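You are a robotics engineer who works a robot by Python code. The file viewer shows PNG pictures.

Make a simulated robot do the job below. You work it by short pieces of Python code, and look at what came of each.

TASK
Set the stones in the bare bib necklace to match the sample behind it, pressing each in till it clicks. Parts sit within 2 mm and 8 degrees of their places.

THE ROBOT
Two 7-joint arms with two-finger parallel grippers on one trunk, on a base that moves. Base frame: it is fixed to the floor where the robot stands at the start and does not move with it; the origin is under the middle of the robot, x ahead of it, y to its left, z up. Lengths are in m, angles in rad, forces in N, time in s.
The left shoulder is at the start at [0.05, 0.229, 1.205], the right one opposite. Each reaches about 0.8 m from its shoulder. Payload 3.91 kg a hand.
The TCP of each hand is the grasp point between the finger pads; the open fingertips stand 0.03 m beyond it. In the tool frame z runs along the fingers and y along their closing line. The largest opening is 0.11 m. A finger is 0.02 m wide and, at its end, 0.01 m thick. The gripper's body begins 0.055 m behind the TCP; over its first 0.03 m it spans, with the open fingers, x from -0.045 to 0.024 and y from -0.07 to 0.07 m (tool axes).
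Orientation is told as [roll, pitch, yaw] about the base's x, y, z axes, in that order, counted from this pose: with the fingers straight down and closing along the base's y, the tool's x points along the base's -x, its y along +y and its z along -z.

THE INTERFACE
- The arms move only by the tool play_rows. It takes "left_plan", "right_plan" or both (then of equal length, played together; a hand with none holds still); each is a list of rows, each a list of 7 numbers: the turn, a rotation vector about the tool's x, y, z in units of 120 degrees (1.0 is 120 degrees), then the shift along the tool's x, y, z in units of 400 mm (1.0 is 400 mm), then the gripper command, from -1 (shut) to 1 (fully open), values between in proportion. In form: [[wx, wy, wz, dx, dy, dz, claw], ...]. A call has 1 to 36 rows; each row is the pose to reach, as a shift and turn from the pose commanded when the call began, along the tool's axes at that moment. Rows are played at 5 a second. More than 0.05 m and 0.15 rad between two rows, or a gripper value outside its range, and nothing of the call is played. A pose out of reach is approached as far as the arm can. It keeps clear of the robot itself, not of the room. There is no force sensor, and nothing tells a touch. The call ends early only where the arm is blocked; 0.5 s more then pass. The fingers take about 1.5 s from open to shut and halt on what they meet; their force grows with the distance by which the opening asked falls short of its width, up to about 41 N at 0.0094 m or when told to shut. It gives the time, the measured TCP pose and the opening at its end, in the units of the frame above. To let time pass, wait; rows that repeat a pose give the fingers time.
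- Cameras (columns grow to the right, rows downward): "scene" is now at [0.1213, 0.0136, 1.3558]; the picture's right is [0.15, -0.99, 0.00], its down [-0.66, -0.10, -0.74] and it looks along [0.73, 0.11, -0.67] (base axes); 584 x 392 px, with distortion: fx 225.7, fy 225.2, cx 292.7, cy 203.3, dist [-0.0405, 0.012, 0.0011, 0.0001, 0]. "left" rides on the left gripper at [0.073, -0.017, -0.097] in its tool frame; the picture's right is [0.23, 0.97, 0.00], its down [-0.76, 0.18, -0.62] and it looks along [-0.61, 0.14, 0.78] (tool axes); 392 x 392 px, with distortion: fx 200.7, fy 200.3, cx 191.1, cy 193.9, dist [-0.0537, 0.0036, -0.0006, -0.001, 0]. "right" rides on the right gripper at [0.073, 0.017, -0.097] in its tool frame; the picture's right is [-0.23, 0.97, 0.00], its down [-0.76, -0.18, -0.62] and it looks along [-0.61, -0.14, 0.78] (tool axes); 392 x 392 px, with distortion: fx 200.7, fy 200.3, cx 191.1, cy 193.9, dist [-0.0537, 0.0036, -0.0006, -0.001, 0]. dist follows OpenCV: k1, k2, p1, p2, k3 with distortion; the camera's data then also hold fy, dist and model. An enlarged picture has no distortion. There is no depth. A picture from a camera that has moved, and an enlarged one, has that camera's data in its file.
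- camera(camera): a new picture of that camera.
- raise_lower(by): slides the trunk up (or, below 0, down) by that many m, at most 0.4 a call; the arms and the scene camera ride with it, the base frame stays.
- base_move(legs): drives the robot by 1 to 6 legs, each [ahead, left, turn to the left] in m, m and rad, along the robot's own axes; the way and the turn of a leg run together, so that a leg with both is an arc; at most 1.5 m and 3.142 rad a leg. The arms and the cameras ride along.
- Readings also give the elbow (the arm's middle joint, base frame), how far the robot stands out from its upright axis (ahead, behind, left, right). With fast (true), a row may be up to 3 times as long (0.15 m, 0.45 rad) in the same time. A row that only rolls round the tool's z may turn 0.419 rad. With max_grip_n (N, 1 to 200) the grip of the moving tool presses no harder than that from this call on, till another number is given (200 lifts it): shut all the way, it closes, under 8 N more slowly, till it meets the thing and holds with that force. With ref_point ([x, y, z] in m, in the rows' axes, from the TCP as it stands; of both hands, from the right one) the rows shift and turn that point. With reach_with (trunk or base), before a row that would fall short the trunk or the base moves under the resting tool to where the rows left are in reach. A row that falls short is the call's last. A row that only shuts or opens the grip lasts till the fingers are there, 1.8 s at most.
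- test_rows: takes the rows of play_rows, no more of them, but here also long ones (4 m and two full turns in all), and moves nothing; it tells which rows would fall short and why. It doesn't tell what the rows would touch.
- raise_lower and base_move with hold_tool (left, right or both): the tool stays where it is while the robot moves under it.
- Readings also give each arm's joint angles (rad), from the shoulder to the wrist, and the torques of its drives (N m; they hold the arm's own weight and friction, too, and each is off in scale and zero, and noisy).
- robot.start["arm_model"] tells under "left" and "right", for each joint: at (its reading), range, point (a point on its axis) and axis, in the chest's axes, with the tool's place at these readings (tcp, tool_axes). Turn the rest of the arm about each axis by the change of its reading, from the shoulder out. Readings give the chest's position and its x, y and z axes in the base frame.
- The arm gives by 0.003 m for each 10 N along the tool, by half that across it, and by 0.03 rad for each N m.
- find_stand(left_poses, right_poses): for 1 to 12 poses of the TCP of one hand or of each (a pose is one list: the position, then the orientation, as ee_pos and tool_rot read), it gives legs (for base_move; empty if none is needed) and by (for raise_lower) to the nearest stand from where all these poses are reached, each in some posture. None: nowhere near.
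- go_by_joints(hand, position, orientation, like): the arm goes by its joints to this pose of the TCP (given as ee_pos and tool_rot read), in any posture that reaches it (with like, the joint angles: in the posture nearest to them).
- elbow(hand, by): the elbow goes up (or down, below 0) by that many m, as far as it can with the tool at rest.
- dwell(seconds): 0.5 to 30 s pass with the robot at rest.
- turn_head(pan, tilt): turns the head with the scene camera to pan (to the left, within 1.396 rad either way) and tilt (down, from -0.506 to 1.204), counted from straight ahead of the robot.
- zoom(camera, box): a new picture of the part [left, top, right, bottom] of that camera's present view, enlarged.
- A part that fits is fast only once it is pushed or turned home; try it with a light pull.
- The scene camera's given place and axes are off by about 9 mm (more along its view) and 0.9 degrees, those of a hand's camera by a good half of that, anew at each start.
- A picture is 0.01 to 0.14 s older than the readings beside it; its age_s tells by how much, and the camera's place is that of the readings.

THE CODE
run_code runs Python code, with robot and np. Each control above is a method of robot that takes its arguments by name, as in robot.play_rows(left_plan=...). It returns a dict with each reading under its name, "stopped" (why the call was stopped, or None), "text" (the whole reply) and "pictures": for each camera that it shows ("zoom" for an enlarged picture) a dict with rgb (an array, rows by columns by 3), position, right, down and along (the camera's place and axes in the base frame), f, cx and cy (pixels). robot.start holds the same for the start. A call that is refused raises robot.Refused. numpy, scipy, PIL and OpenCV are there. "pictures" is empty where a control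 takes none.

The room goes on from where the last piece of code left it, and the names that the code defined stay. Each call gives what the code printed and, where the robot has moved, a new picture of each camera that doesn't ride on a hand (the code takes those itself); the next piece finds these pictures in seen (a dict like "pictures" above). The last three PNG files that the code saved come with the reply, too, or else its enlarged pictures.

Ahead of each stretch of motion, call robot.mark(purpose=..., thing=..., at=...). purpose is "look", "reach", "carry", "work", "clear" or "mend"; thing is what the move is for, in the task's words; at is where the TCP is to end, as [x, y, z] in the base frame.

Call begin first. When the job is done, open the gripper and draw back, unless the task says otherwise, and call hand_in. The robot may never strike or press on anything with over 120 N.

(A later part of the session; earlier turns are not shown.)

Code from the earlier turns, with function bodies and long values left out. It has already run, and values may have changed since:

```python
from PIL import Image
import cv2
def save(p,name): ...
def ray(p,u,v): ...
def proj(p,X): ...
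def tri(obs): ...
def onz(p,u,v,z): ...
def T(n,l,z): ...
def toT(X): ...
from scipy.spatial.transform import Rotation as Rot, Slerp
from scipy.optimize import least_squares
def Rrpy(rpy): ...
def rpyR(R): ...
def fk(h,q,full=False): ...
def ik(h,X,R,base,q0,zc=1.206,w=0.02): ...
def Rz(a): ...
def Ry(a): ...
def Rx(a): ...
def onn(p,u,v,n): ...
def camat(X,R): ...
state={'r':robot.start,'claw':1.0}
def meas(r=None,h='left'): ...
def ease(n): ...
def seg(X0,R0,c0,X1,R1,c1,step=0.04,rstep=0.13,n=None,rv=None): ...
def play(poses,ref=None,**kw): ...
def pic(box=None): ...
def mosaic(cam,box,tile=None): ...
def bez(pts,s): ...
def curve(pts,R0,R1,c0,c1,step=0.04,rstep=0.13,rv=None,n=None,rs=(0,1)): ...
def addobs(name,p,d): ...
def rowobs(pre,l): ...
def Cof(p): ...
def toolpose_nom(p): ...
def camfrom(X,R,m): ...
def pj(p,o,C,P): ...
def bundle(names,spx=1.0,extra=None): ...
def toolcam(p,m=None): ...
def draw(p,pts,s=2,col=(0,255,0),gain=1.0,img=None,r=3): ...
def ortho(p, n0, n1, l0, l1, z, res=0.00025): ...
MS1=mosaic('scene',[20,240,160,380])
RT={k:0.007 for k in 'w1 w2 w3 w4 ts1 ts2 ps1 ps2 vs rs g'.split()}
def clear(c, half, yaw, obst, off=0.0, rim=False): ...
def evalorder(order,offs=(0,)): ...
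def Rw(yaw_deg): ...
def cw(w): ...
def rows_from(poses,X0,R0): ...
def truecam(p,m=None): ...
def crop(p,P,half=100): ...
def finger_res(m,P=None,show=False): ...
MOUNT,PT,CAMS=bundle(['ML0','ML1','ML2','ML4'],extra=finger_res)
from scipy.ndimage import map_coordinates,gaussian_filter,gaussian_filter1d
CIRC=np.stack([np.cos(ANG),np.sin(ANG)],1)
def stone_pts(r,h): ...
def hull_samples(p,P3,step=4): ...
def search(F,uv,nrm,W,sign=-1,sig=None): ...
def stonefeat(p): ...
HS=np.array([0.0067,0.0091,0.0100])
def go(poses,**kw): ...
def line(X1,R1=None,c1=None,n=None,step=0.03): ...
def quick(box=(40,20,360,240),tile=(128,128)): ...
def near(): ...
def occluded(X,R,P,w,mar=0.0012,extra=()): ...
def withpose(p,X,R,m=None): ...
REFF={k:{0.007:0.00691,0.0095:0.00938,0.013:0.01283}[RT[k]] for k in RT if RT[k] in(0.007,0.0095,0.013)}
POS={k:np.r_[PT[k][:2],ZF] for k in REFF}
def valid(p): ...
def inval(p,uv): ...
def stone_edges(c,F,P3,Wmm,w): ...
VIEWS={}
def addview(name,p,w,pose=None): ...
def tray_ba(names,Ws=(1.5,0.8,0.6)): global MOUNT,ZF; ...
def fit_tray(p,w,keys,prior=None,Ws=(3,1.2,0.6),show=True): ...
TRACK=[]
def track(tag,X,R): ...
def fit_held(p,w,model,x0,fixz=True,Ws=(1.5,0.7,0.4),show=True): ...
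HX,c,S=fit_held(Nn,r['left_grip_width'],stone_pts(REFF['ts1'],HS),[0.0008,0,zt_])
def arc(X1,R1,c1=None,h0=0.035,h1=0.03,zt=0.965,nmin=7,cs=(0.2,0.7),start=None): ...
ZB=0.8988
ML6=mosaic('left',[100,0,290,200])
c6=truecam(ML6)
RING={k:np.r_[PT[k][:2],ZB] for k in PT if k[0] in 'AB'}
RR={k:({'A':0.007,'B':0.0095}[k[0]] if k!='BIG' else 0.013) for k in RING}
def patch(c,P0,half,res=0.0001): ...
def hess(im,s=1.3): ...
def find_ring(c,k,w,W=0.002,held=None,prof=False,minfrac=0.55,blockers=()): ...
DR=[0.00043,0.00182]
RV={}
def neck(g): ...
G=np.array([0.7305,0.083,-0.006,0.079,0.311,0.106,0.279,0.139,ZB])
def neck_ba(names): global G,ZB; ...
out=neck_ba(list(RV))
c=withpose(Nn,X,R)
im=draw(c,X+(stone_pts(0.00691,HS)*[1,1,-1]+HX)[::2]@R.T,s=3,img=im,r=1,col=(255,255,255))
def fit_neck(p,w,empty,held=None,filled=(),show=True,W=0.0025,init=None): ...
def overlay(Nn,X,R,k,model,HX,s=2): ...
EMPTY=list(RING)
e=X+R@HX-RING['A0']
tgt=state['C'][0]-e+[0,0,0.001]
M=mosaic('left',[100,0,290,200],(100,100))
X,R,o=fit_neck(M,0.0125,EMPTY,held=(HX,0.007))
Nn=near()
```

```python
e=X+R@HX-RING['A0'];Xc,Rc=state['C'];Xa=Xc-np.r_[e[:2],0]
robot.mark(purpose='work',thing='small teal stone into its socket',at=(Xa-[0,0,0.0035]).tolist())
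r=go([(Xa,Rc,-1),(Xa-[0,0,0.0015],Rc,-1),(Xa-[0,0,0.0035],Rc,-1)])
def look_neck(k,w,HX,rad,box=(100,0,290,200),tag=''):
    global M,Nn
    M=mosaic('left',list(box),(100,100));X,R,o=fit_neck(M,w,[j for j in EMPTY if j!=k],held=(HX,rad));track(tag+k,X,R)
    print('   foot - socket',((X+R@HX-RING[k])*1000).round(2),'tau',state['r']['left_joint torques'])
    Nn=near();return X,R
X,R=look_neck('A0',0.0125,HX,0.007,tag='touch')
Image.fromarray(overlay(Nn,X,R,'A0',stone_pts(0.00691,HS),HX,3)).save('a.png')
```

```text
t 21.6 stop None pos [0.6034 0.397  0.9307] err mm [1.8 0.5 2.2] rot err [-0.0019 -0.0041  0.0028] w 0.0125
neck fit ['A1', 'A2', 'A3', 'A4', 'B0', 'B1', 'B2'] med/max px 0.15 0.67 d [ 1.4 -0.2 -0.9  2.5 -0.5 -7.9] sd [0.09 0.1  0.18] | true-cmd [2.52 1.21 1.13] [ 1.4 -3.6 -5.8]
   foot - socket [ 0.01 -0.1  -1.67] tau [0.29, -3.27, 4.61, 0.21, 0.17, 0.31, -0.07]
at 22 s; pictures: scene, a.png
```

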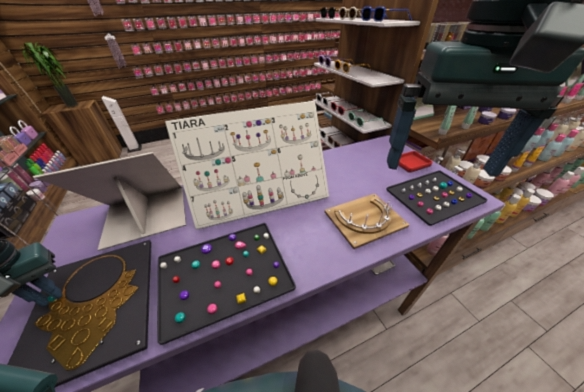

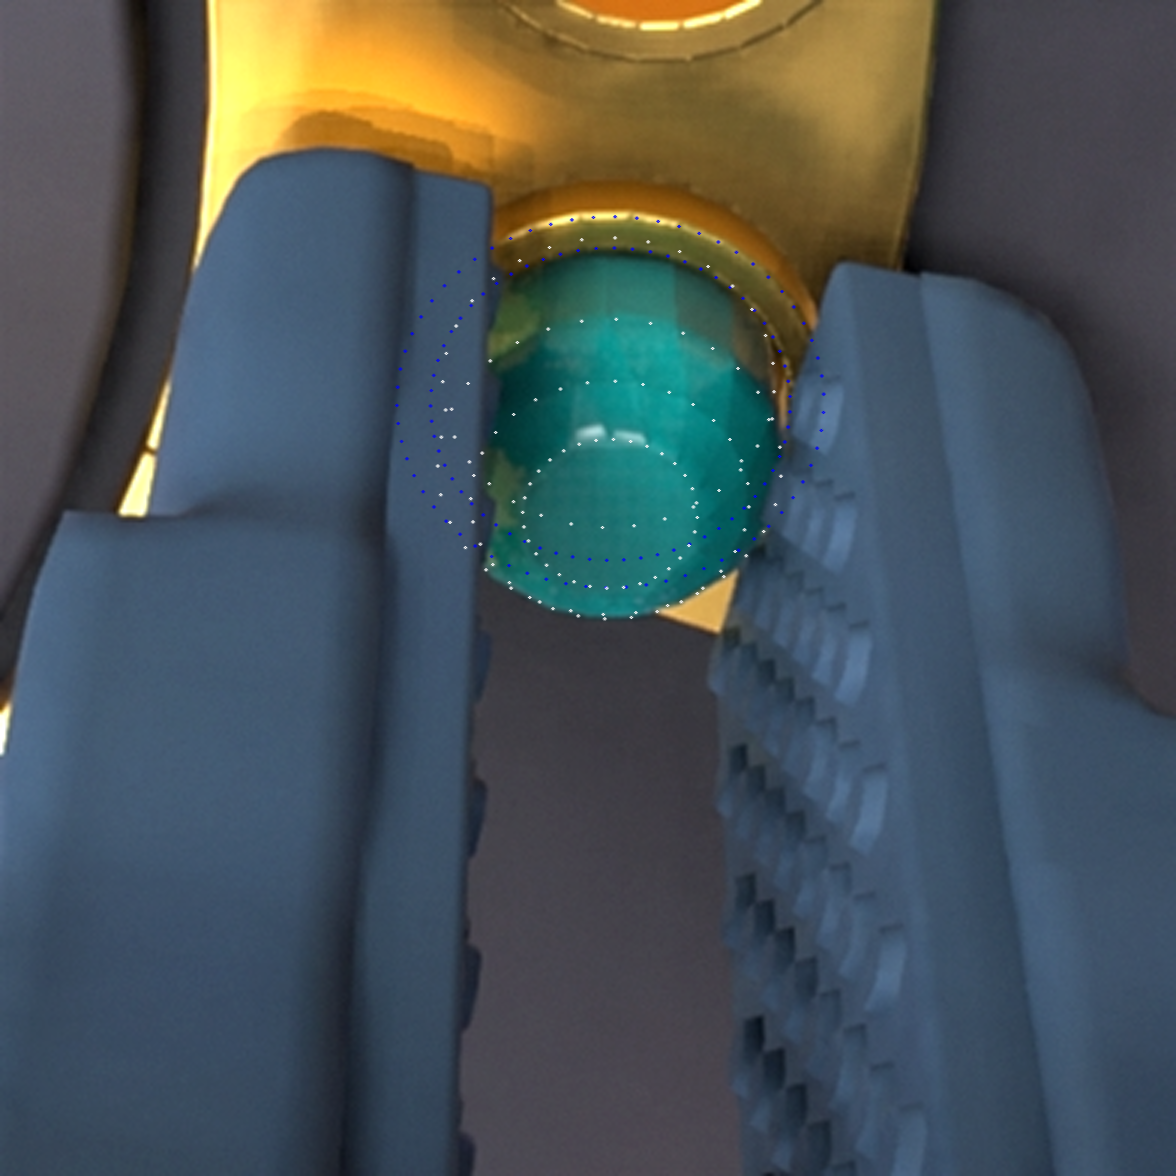

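```python
def jac(q):
    X,R=fk('left',q);J=np.zeros((6,7))
    for i in range(7):
        d=np.zeros(7);d[i]=1e-5;X2,R2=fk('left',np.array(q)+d);J[:3,i]=(X2+R2[:,2]*0.033-X-R[:,2]*0.033)/1e-5;J[3:,i]=Rot.from_matrix(R2@R.T).as_rotvec()/1e-5
    return J
def force(q,tau,tau0):
    J=jac(q)[:3];F=np.linalg.lstsq(J.T,np.array(tau)-np.array(tau0),rcond=None)[0];return Rz(-0.199)@F
for t in TRACK: print(t['tag'],t['q'],t['tau'])
print(force(TRACK[-1]['q'],TRACK[-1]['tau'],TRACK[-2]['tau']),force(TRACK[-1]['q'],TRACK[-1]['tau'],TRACK[-3]['tau']),force(TRACK[-1]['q'],TRACK[-2]['tau'],TRACK[-3]['tau']))
print(jac(TRACK[-1]['q'])[:3]);print(state['r']['text'])
```

```text
g1 [1.674, 1.196, -2.039, 2.149, 1.396, -1.237, 1.852] [7.7, -0.97, 5.52, 0.19, 0.08, 0.1, -0.03]
g2 [1.672, 1.199, -2.039, 2.15, 1.393, -1.234, 1.852] [8.08, -0.78, 5.25, 0.75, -0.04, 0.15, -0.02]
closed [1.67, 1.201, -2.039, 2.154, 1.391, -1.234, 1.855] [8.35, -1.0, 5.6, 0.45, 0.03, 0.09, -0.08]
hoverA0 [1.808, 1.906, -1.988, 1.826, 1.447, -1.403, 0.826] [1.71, -3.2, 6.5, 0.43, -0.05, 0.08, 0.0]
lowA0 [1.803, 1.916, -1.995, 1.838, 1.442, -1.391, 0.829] [1.05, -2.61, 5.88, 0.19, 0.04, -0.02, -0.06]
touchA0 [1.799, 1.913, -2.0, 1.836, 1.442, -1.384, 0.831] [0.29, -3.27, 4.61, 0.21, 0.17, 0.31, -0.07]
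[ 2.2839 -0.9553 -6.2815] [ 1.2577 -0.5071 -7.6259] [-1.0262  0.4482 -1.3444]
[[ 0.3086 -0.323   0.2655  0.0719  0.0107  0.2227 -0.    ]
 [ 0.      0.1354  0.1169 -0.3354 -0.2189  0.0109 -0.    ]
 [ 0.2107 -0.075   0.3069  0.0351  0.0006  0.0004  0.    ]]
t: 21.6
left_ee_pos: [0.6034, 0.397, 0.9307]
left_tool_rot: [-0.004, -0.002, 0.679]
left_grip_width: 0.0125
left_joint angles: [1.799, 1.913, -2.0, 1.836, 1.442, -1.384, 0.831]
left_joint torques: [0.29, -3.27, 4.61, 0.21, 0.17, 0.31, -0.07]
left_elbow: [0.3098, 0.4222, 1.1793]
right_ee_pos: [0.5901, -0.319, 1.2336]
right_tool_rot: [0.001, -0.001, -0.199]
right_grip_width: 0.1101
right_joint angles: [1.95, 0.648, -1.326, 1.785, -1.148, 1.948, -1.883]
right_joint torques: [11.41, -1.11, 5.4, -2.99, -0.05, 0.02, 0.0]
right_elbow: [0.4382, -0.5487, 1.3046]
left joints allow a turn about the tool's z of: [3.84, -2.094]
trunk travel left (down, up): [-0.424, 0.079]
robot x, y, heading: [0.2363, -0.1007, -0.199]
stands out: [0.436, 0.295, 0.615, 0.466]
chest position: [0.2365, -0.1008, 1.2075]
chest axes: [[0.9799, -0.1993, 0.0002], [0.1993, 0.9799, 0.0003], [-0.0003, -0.0002, 1.0]]
head pan, tilt: [0.147, 0.735]
at 22 s; pictures: none, as the robot has not moved
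```

```python
TAU0=TRACK[-2]['tau']
Xc,Rc=state['C'];Xtouch=Xc.copy()
robot.mark(purpose='work',thing='press the small teal stone till it clicks',at=(X-[0,0,0.001]).tolist())
r=go([(Xc-[0,0,d],Rc,-1) for d in (0.0025,0.005,0.0065)])
X,R=look_neck('A0',0.0125,HX,0.007,tag='press');print('force',force(r['left_joint angles'],r['left_joint torques'],TAU0))
Image.fromarray(overlay(Nn,X,R,'A0',stone_pts(0.00691,HS),HX,3)).save('a.png')
```

```text
t 22.4 stop None pos [0.6034 0.3969 0.9306] err mm [1.8 0.4 8.6] rot err [-0.0005 -0.0042  0.0028] w 0.0125
neck fit ['A1', 'A2', 'A3', 'A4', 'B0', 'B1', 'B2'] med/max px 0.18 0.89 d [ 1.9  0.3 -1.3  3.6 -0.4 -8. ] sd [0.09 0.11 0.19] | true-cmd [2.51 1.09 7.64] [ 4.8 -4.6 -5. ]
   foot - socket [ 0.02 -0.11 -1.66] tau [-1.76, -3.91, 0.79, 0.2, 0.35, 1.03, -0.02]
force [  6.522   -2.6975 -22.1154]
at 22 s; pictures: scene, a.png
```

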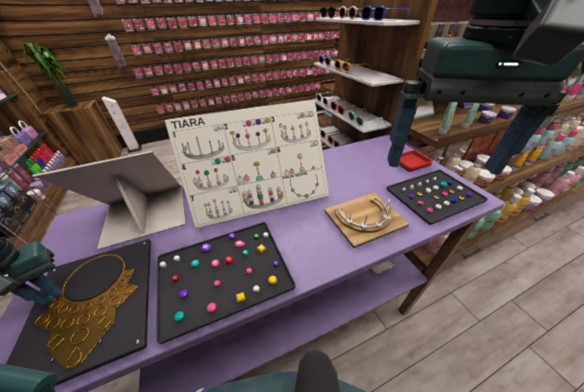

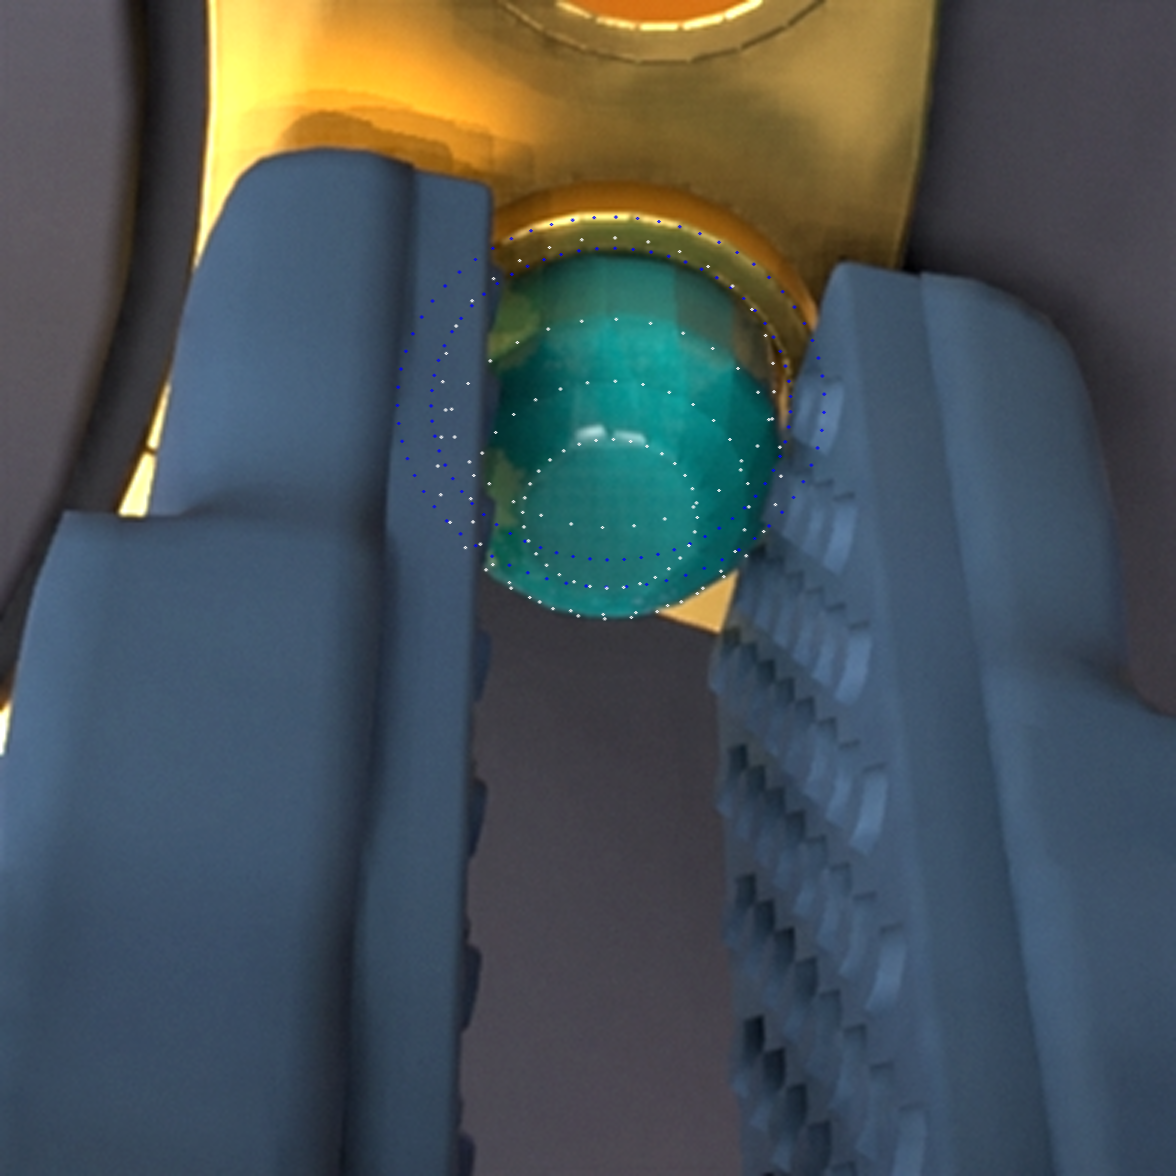

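```python
Npress=Nn;Mpress=M
robot.mark(purpose='work',thing='light pull on the small teal stone',at=(X+[0,0,0.0015]).tolist())
r=go([(Xtouch+[0,0,d],Rc,-1) for d in (-0.002,0.0015,0.0035)])
X,R=look_neck('A0',0.0125,HX,0.007,tag='pull');print('force',force(r['left_joint angles'],r['left_joint torques'],TAU0))
Image.fromarray(overlay(Nn,X,R,'A0',stone_pts(0.00691,HS),HX,3)).save('a.png')
Image.fromarray(np.hstack([Mpress['rgb'],M['rgb']])).save('b.png')
```

```text
t 23.5 stop None pos [0.6042 0.3965 0.9325] err mm [ 2.6 -0.   0.5] rot err [-0.0031 -0.0025  0.0028] w 0.0125
neck fit ['A1', 'A2', 'A3', 'A4', 'B0', 'B1', 'B2'] med/max px 0.12 0.58 d [ 1.   0.3 -1.7  1.5 -0.3 -7.7] sd [0.09 0.09 0.16] | true-cmd [ 2.57  1.29 -2.15] [-0.6 -2.5 -5.1]
   foot - socket [ 0.02 -0.09 -1.45] tau [1.54, -3.18, 6.25, 0.43, 0.01, 0.1, -0.05]
force [ 1.0701 -0.5928  0.5084]
at 23 s; pictures: scene, a.png, b.png
```

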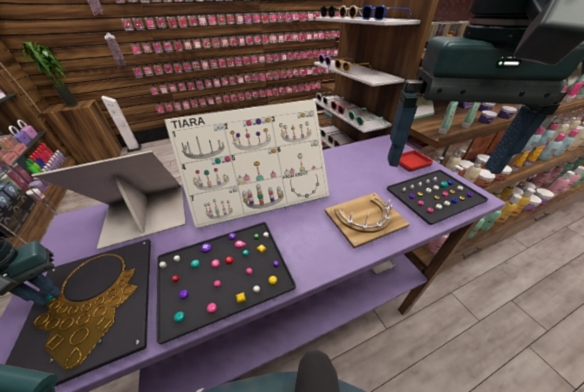

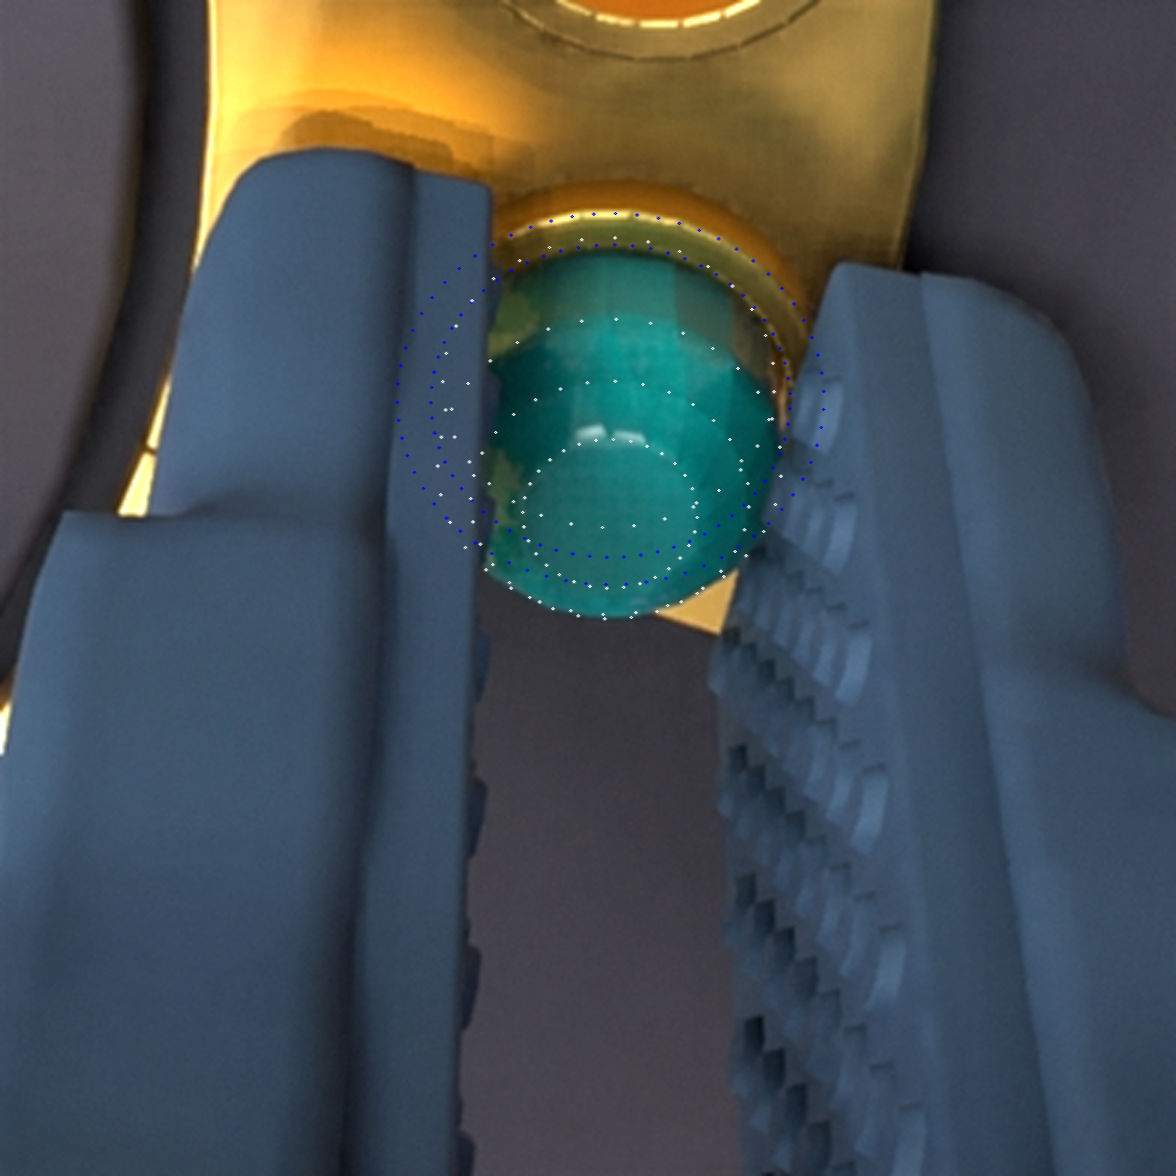

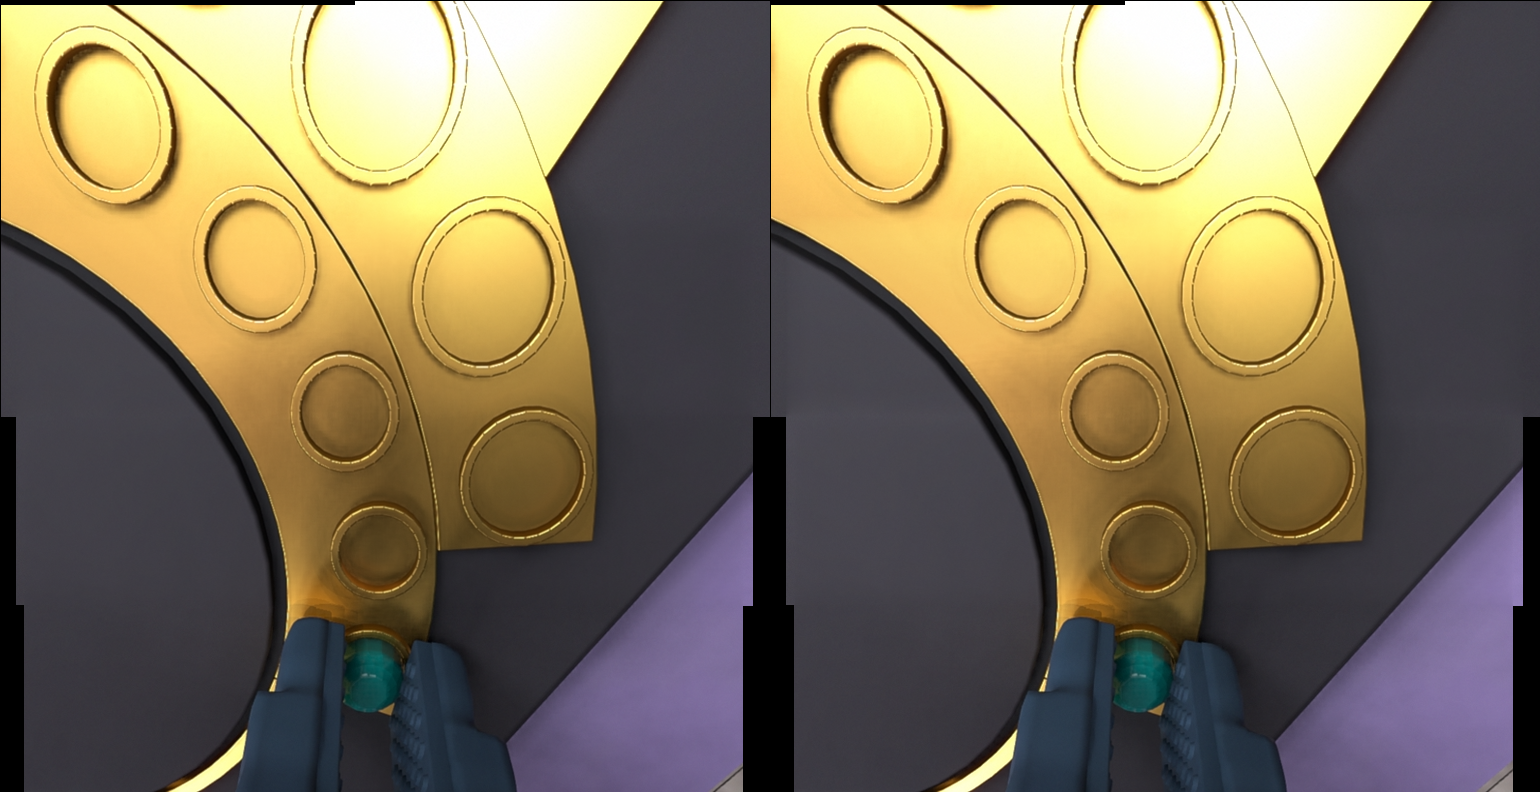

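```python
MS2=mosaic('scene',[20,240,160,380])
a=cv2.resize(Mpress['rgb'],None,fx=1,fy=1).astype(int);b=M['rgb'].astype(int);print(a.shape,b.shape,Mpress['cx'],M['cx'],Mpress['cy'],M['cy'])
Image.fromarray((128+3*(b-a)).clip(0,255).astype(np.uint8)).save('a.png')
Image.fromarray(np.hstack([(255*(m['rgb']/255.)**0.6).astype(np.uint8) for m in (MS1,MS2)])).save('b.png')
```

```text
(792, 770, 3) (792, 770, 3) 368.0 368.0 769.0 769.0
at 23 s; pictures: a.png, b.png
```

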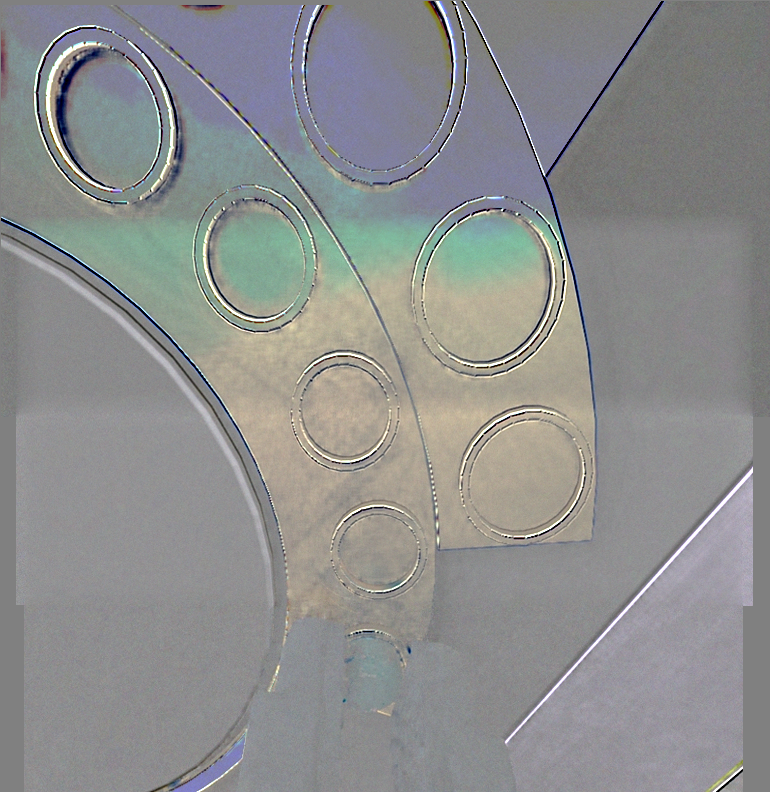

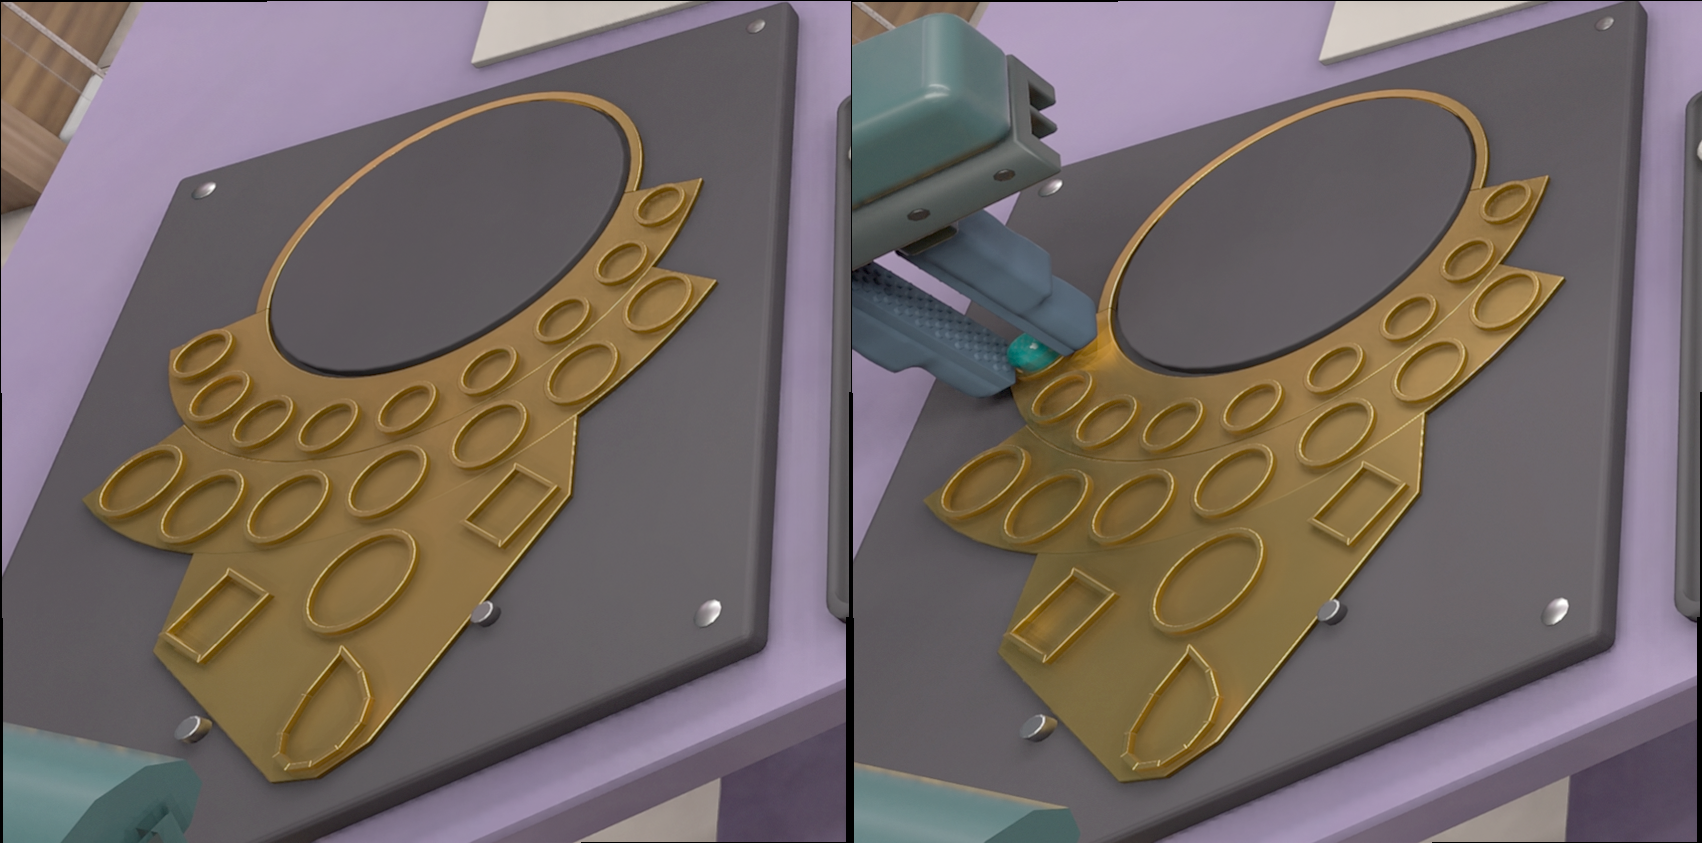

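```python
GH=0.0034
OFFS=[(np.r_[PT['ts1'][:2]],18,np.array([0.0015,-0.0005,0.0014])),(RING['A0'][:2],18,np.array([0.0028,0.0014,0.0]))]
def offset_at(X,yaw):
    w=np.array([1/(0.03**2+np.sum((p-X[:2])**2)+(0.08*np.radians(y-yaw))**2)**1.5 for p,y,o in OFFS])
    return (w[:,None]*np.array([o for p,y,o in OFFS])).sum(0)/w.sum()
NAME=dict(w='small white stone',ts='small teal stone',ps='small pink stone',vs='small purple stone',t='medium teal stone',p='medium pink stone',v='medium purple stone',y='medium yellow stone',vL='big purple stone',q='yellow square stone',drop='pink drop stone')
def nm(k): return NAME[k.rstrip('0123456789')]
cur={}
def release_rows(wrel):
    Xc,Rc=state['C'];Xr=np.r_[Xc[:2],cur['zrest']]
    return [(Xr,Rc,-1),(Xr,Rc,cw(wrel))]
def goto_pick(k,yaw,wopen,wrel=None,xoff=0.0,hover=0.0):
    """xoff: where the stone is to sit along the tool's x"""
    R1=Rw(yaw);tgt=POS[k]-R1@np.array([xoff,0,0.03+GH+hover])
    if wrel is not None:
        robot.mark(purpose='clear',thing=cur['name'],at=np.r_[state['C'][0][:2],cur['zrest']].tolist())
        go(release_rows(wrel))
    cur.clear();cur.update(k=k,yaw=yaw,name=nm(k),xoff=xoff,wopen=wopen)
    robot.mark(purpose='reach',thing=nm(k),at=tgt.tolist())
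    go(arc(tgt-offset_at(tgt,yaw),R1,cw(wopen),zt=0.97))
    return look_pick(first=True)
def model_of(k): return stone_pts(REFF[k],HS)
def look_pick(first=False):
    global M,Nn
    k=cur['k'];w=state['r']['left_grip_width']
    M=mosaic('left',[10,10,382,235],(128,128));X,R=fit_tray(M,w,[j for j in POS if j in REFF]);track('pick'+k,X,R)
    if first: OFFS.append((X[:2],cur['yaw'],X-state['C'][0]))
    cur['foot']=R.T@(POS[k]-X);cur['pose']=(X,R);print('   foot in tool frame',(cur['foot']*1000).round(2))
    Nn=near();c=withpose(Nn,X,R)
    a=draw(c,(model_of(k)+POS[k])[::2],s=2,gain=1.3,r=1,col=(255,255,0));b=cv2.resize(M['rgb'],(int(784*M['rgb'].shape[1]/M['rgb'].shape[0]*.6),470),interpolation=cv2.INTER_AREA)
    Image.fromarray(np.hstack([cv2.resize(a,(470,470),interpolation=cv2.INTER_AREA),b])).save('a.png')
    return X,R
cur.update(name='small teal stone',zrest=Xtouch[2]+0.0015)
EMPTY.remove('A0');SET={'A0':'ts1'}
X,R=goto_pick('w2',10,0.022,wrel=0.022)
```

```text
t 24.1 stop None pos [0.6046 0.3974 0.9305] err mm [3.  0.9 0.5] rot err [-0.0031 -0.0025  0.0028] w 0.0225
t 26.9 stop None pos [0.6991 0.1606 0.9151] err mm [ 1.9  0.3 -0.4] rot err [-0.005   0.0005  0.0065] w 0.0225
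tray fit: stones 7 med px 0.3 d [-0.1 -0.4 -0.7  1.3  0.7  0.3] sd [0.05 0.04 0.08] | true-cmd [ 1.7   0.02 -0.19] [-3.2 -0.4  6.2]
   foot in tool frame [ 0.33 -0.21 31.86]
at 27 s; pictures: scene, a.png
```

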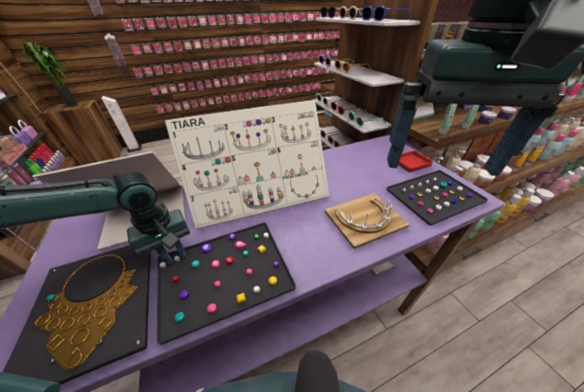

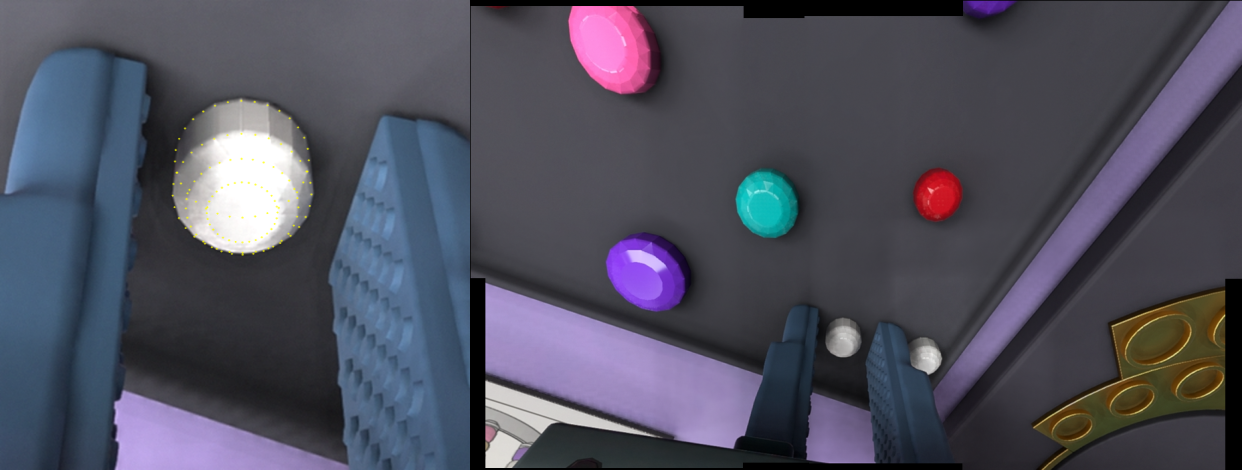

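```python
def grasp(correct=None,tolz=(0.0028,0.0042)):
    global M,Nn,HX
    k=cur['k'];f_=cur['foot'];X,R=cur['pose'];Xc,Rc=state['C'];P=[]
    d=f_-np.array([cur['xoff'],0,0.03+GH])
    need=not(tolz[0]<f_[2]-0.03<tolz[1]) or abs(d[1])>0.002 or abs(d[0])>0.0018
    if (need if correct is None else correct): Xc=Xc+R@d;P.append((Xc,Rc,state['claw']))
    robot.mark(purpose='reach',thing=cur['name'],at=(X+R@d*len(P)).tolist())
    r=go(P+[(Xc,Rc,-1)]);w=r['left_grip_width'];cur['w']=w
    M=mosaic('left',[10,10,382,235],(128,128));X,R=fit_tray(M,w,[j for j in POS if j!=k and j in REFF]);track('closed'+k,X,R)
    Nn=near();f0=R.T@(POS[k]-X)
    HX,c,S=fit_held(Nn,w,model_of(k),[f0[0],0,f0[2]]);cur['HX']=HX;cur['tau0']=r['left_joint torques']
    im=draw(c,(model_of(k)*[1,1,-1]+HX)[::2],s=2,gain=1.2,r=1,col=(255,255,0));Image.fromarray(draw(c,S[::3],s=2,img=im,r=1,col=(255,0,0))).save('a.png')
grasp()
```

```text
t 27.5 stop None pos [0.7003 0.1606 0.9196] err mm [3.3 0.7 2.5] rot err [-0.007  -0.0019 -0.0005] w 0.0126
tray fit: stones 7 med px 0.32 d [-0.2 -0.5 -1.5  1.6  0.5 -0.3] sd [0.05 0.05 0.08] | true-cmd [1.99 0.47 0.47] [-4.3 -1.6 -2.4]
held [ 0.55  0.04 34.06] n 92 med px 0.45
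at 28 s; pictures: scene, a.png
```

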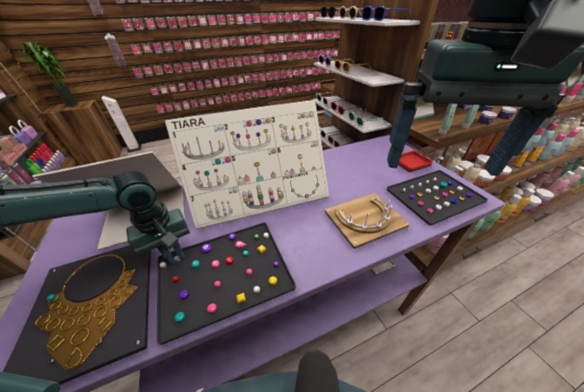

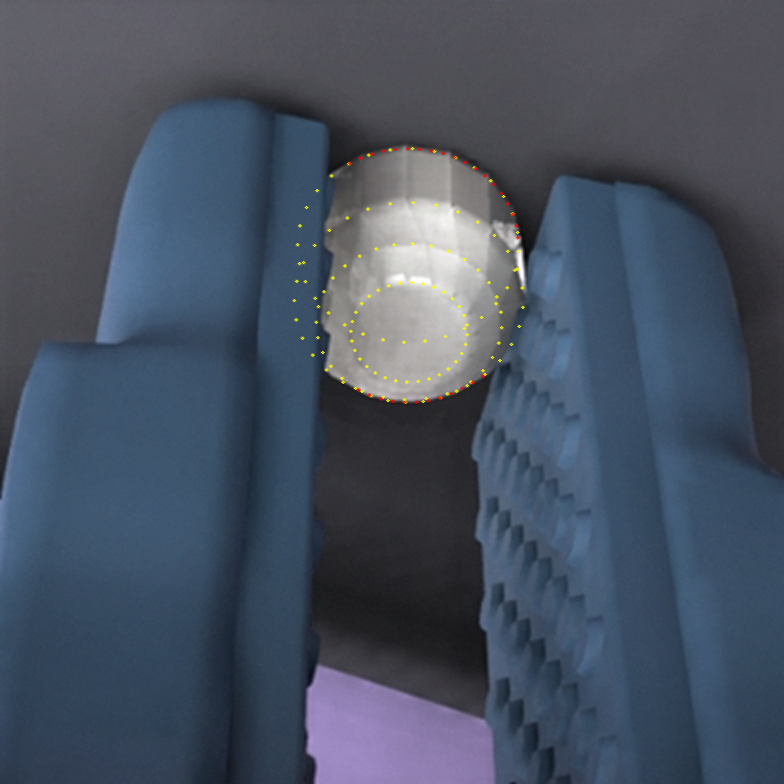

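```python
def look_sock(tag,first=False,init=None):
    global M,Nn
    k=cur['sock'];HX=cur['HX'];rad=RT[cur['k']]
    M=mosaic('left',[52,4,340,222],(100,112));X,R,o=fit_neck(M,cur['w'],[j for j in EMPTY if j!=k],held=(HX,rad));track(tag+k,X,R)
    if first: OFFS.append((X[:2],cur['pyaw'],X-state['C'][0]));cur['tau0']=state['r']['left_joint torques']
    cur['e']=X+R@HX-RING[k];cur['pose']=(X,R);r=state['r']
    print('   foot - socket',(cur['e']*1000).round(2),'force',force(r['left_joint angles'],r['left_joint torques'],cur['tau0']).round(1))
    Nn=near();a=overlay(Nn,X,R,k,model_of(cur['k']),HX,2)
    b=cv2.resize(M['rgb'],(int(784*M['rgb'].shape[1]/M['rgb'].shape[0]),784),interpolation=cv2.INTER_AREA)
    Image.fromarray(np.hstack([a,b])).save('a.png');return X,R
def carry(sock,yaw,hover=0.003,zt=0.97):
    POS.pop(cur['k'],None);cur.update(sock=sock,pyaw=yaw)
    R1=Rw(yaw);tgt=RING[sock]+[0,0,hover]-R1@cur['HX']
    robot.mark(purpose='carry',thing=cur['name'],at=tgt.tolist())
    go(arc(tgt-offset_at(tgt,yaw),R1,zt=zt));return look_sock('hover',first=True)
X,R=carry('A1',30)
```

```text
t 30.3 stop None pos [0.5865 0.3782 0.9351] err mm [ 1.2 -0.6  0.4] rot err [ 0.0018 -0.0041  0.0014] w 0.0126
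neck fit ['A2', 'A3', 'A4', 'A5', 'A6', 'B0', 'B1', 'B2', 'B3'] med/max px 0.18 0.41 d [ 1.8  1.  -0.8  2.3 -0.  -8.5] sd [0.1  0.09 0.15] | true-cmd [ 3.    0.45 -0.25] [ 3.6 -4.8 -8.1]
   foot - socket [ 0.37 -0.81  2.74] force [0. 0. 0.]
at 30 s; pictures: scene, a.png
```

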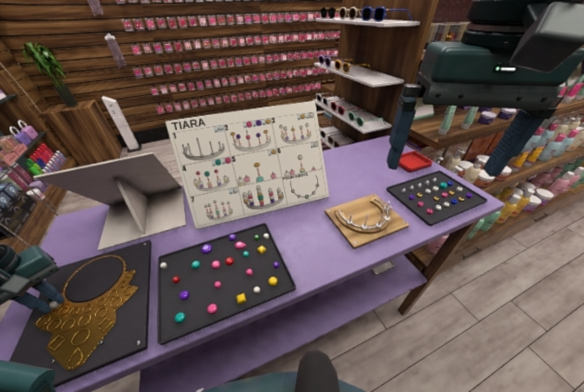

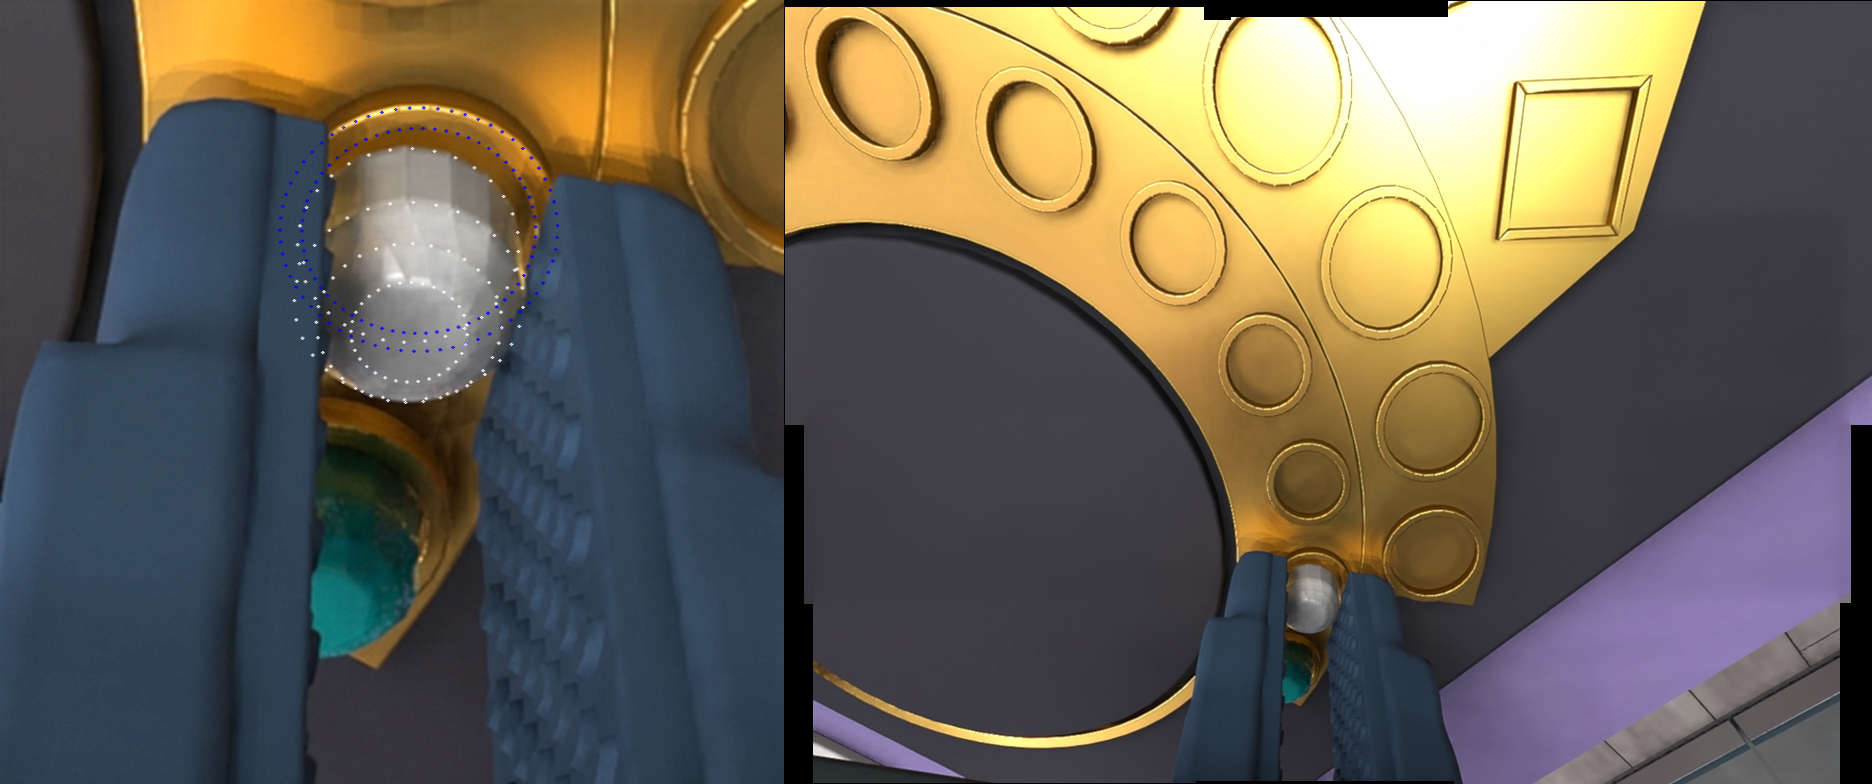

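```python
def fit_neck(p,w,empty,held=None,show=True,W=0.003):
    nom=toolpose_nom(p);pose=lambda d:(nom[0]+d[:3],Rot.from_rotvec(d[3:]).as_matrix()@nom[1]);d=state.get('dneck',np.zeros(6)).copy()
    for W_ in (W,0.0006):
        c=withpose(p,*pose(d));o={};wt=[]
        for k in empty:
            f_=find_ring(c,k,w,W=W_,held=held,minfrac=0.5)
            if f_: o[k]=proj(c,f_[0])[0];wt.append(f_[2])
        P=np.array([RING[k] for k in o]);uv=np.array(list(o.values()));wt=np.array(wt)[:,None]
        s=least_squares(lambda d:np.r_[d[:3]/[0.002,0.002,0.0015],d[3:]/[0.003,0.003,0.012],((pj(p,*camfrom(*pose(d),MOUNT),P)-uv)*wt).ravel()/0.3],d,x_scale=1e-3,loss='soft_l1',f_scale=1.5);d=s.x
    X,R=pose(d);e=pj(p,*camfrom(X,R,MOUNT),P)-uv;sd=np.sqrt(np.diag(np.linalg.inv(s.jac.T@s.jac)))
    if show: print('neck fit',' '.join(o),'med/max px',np.median(np.abs(e)).round(2),np.abs(e).max().round(2),'d',(d*1000).round(1),'sd',(sd[:3]*1000).round(2),'| true-cmd',((X-state['C'][0])*1000).round(2),(Rot.from_matrix(R@state['C'][1].T).as_rotvec()*1000).round(1))
    return X,R,o
state['dneck']=np.array([1.2,0.4,-1.2,2,0,-7])/1000
DEPTH=0.0017
def insert(over=0.0012):
    e=cur['e'];Xc,Rc=state['C'];Xa=Xc-np.r_[e[:2],0];zc=Xc[2]-e[2]-DEPTH;cur['zseat']=zc
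    robot.mark(purpose='work',thing=cur['name']+' into its socket',at=(cur['pose'][0]-e-[0,0,DEPTH]).tolist())
    z1=min(Xc[2],zc+DEPTH+0.0015)
    go([(np.r_[Xa[:2],z],Rc,-1) for z in (z1,zc+DEPTH-0.0003,zc-over)]);return look_sock('touch')
X,R=insert()
```

```text
t 31.0 stop None pos [0.587  0.38   0.9307] err mm [2.  0.4 1.6] rot err [ 0.0031 -0.0025  0.0014] w 0.0126
neck fit A2 A3 A4 A5 A6 B0 B1 B2 B3 med/max px 0.15 0.69 d [  1.7   0.2  -1.    2.6  -0.  -12. ] sd [0.09 0.07 0.13] | true-cmd [3.08 0.38 1.01] [  5.3  -3.2 -11. ]
   foot - socket [ 0.02 -0.02 -1.65] force [ 1.1  0.8 -6.7]
at 31 s; pictures: scene, a.png
```

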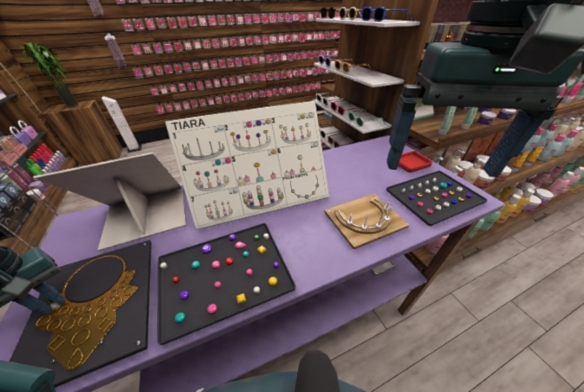

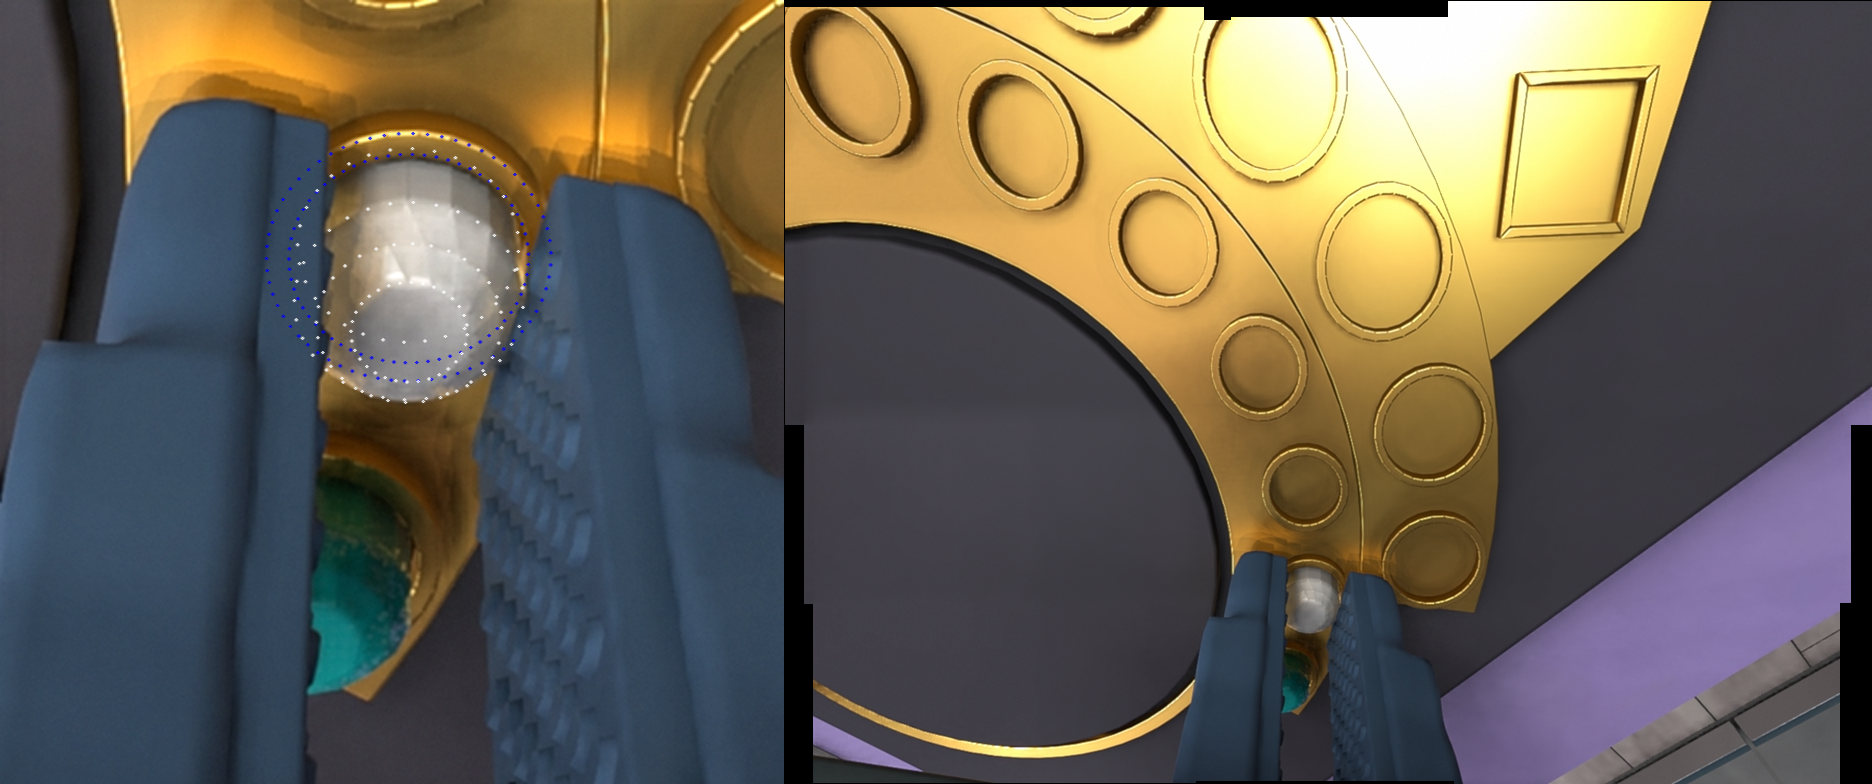

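```python
def press_pull(over=0.008,pull=0.002):
    Xc,Rc=state['C'];zc=cur['zseat'];M0=M;z0=toolpose_nom(M)[0][2];e0=cur['e'].copy();Xt=cur['pose'][0]
    robot.mark(purpose='work',thing='press the '+cur['name']+' till it clicks, then a light pull',at=(Xt+[0,0,pull]).tolist())
    zs=(zc-over*0.6,zc-over,zc-over,zc-over*0.4,zc+pull*0.4,zc+pull)
    go([(np.r_[Xc[:2],z],Rc,-1) for z in zs]);look_sock('pull')
    print('   PULL: commanded above seat',pull*1000,'read rise',((toolpose_nom(M)[0][2]-z0)*1000).round(1),'rise against the necklace',((cur['e'][2]-e0[2])*1000).round(2))
    g=lambda m:cv2.cvtColor(m['rgb'],cv2.COLOR_RGB2GRAY)
    if M0['rgb'].shape==M['rgb'].shape:
        a,b=g(M0),g(M);im=np.dstack([a,b,b]);im=(255*(im/255.)**0.6).astype(np.uint8)
        Image.fromarray(im).save('b.png')
    cur['zrest']=zc-0.0002
    cur['fast']=cur['e'][2]-e0[2]<0.0006
    if cur['fast']:
        if cur['sock'] in EMPTY: EMPTY.remove(cur['sock'])
        SET[cur['sock']]=cur['k']
press_pull()
```

```text
t 32.5 stop None pos [0.5882 0.3795 0.9328] err mm [ 3.2 -0.1  0.5] rot err [ 0.0003 -0.0028  0.0014] w 0.0126
neck fit A2 A3 A4 A5 A6 B0 B1 B2 B3 med/max px 0.1 0.65 d [ 0.7  0.1 -1.7  0.4 -0.4 -5.8] sd [0.09 0.07 0.13] | true-cmd [ 3.05  0.55 -2.12] [ 0.6 -3.9 -5.7]
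   foot - socket [ 0.02 -0.01 -1.57] force [-2.2  1.7  3.3]
   PULL: commanded above seat 2.0 read rise 0.8 rise against the necklace 0.08
at 33 s; pictures: scene, a.png, b.png
```

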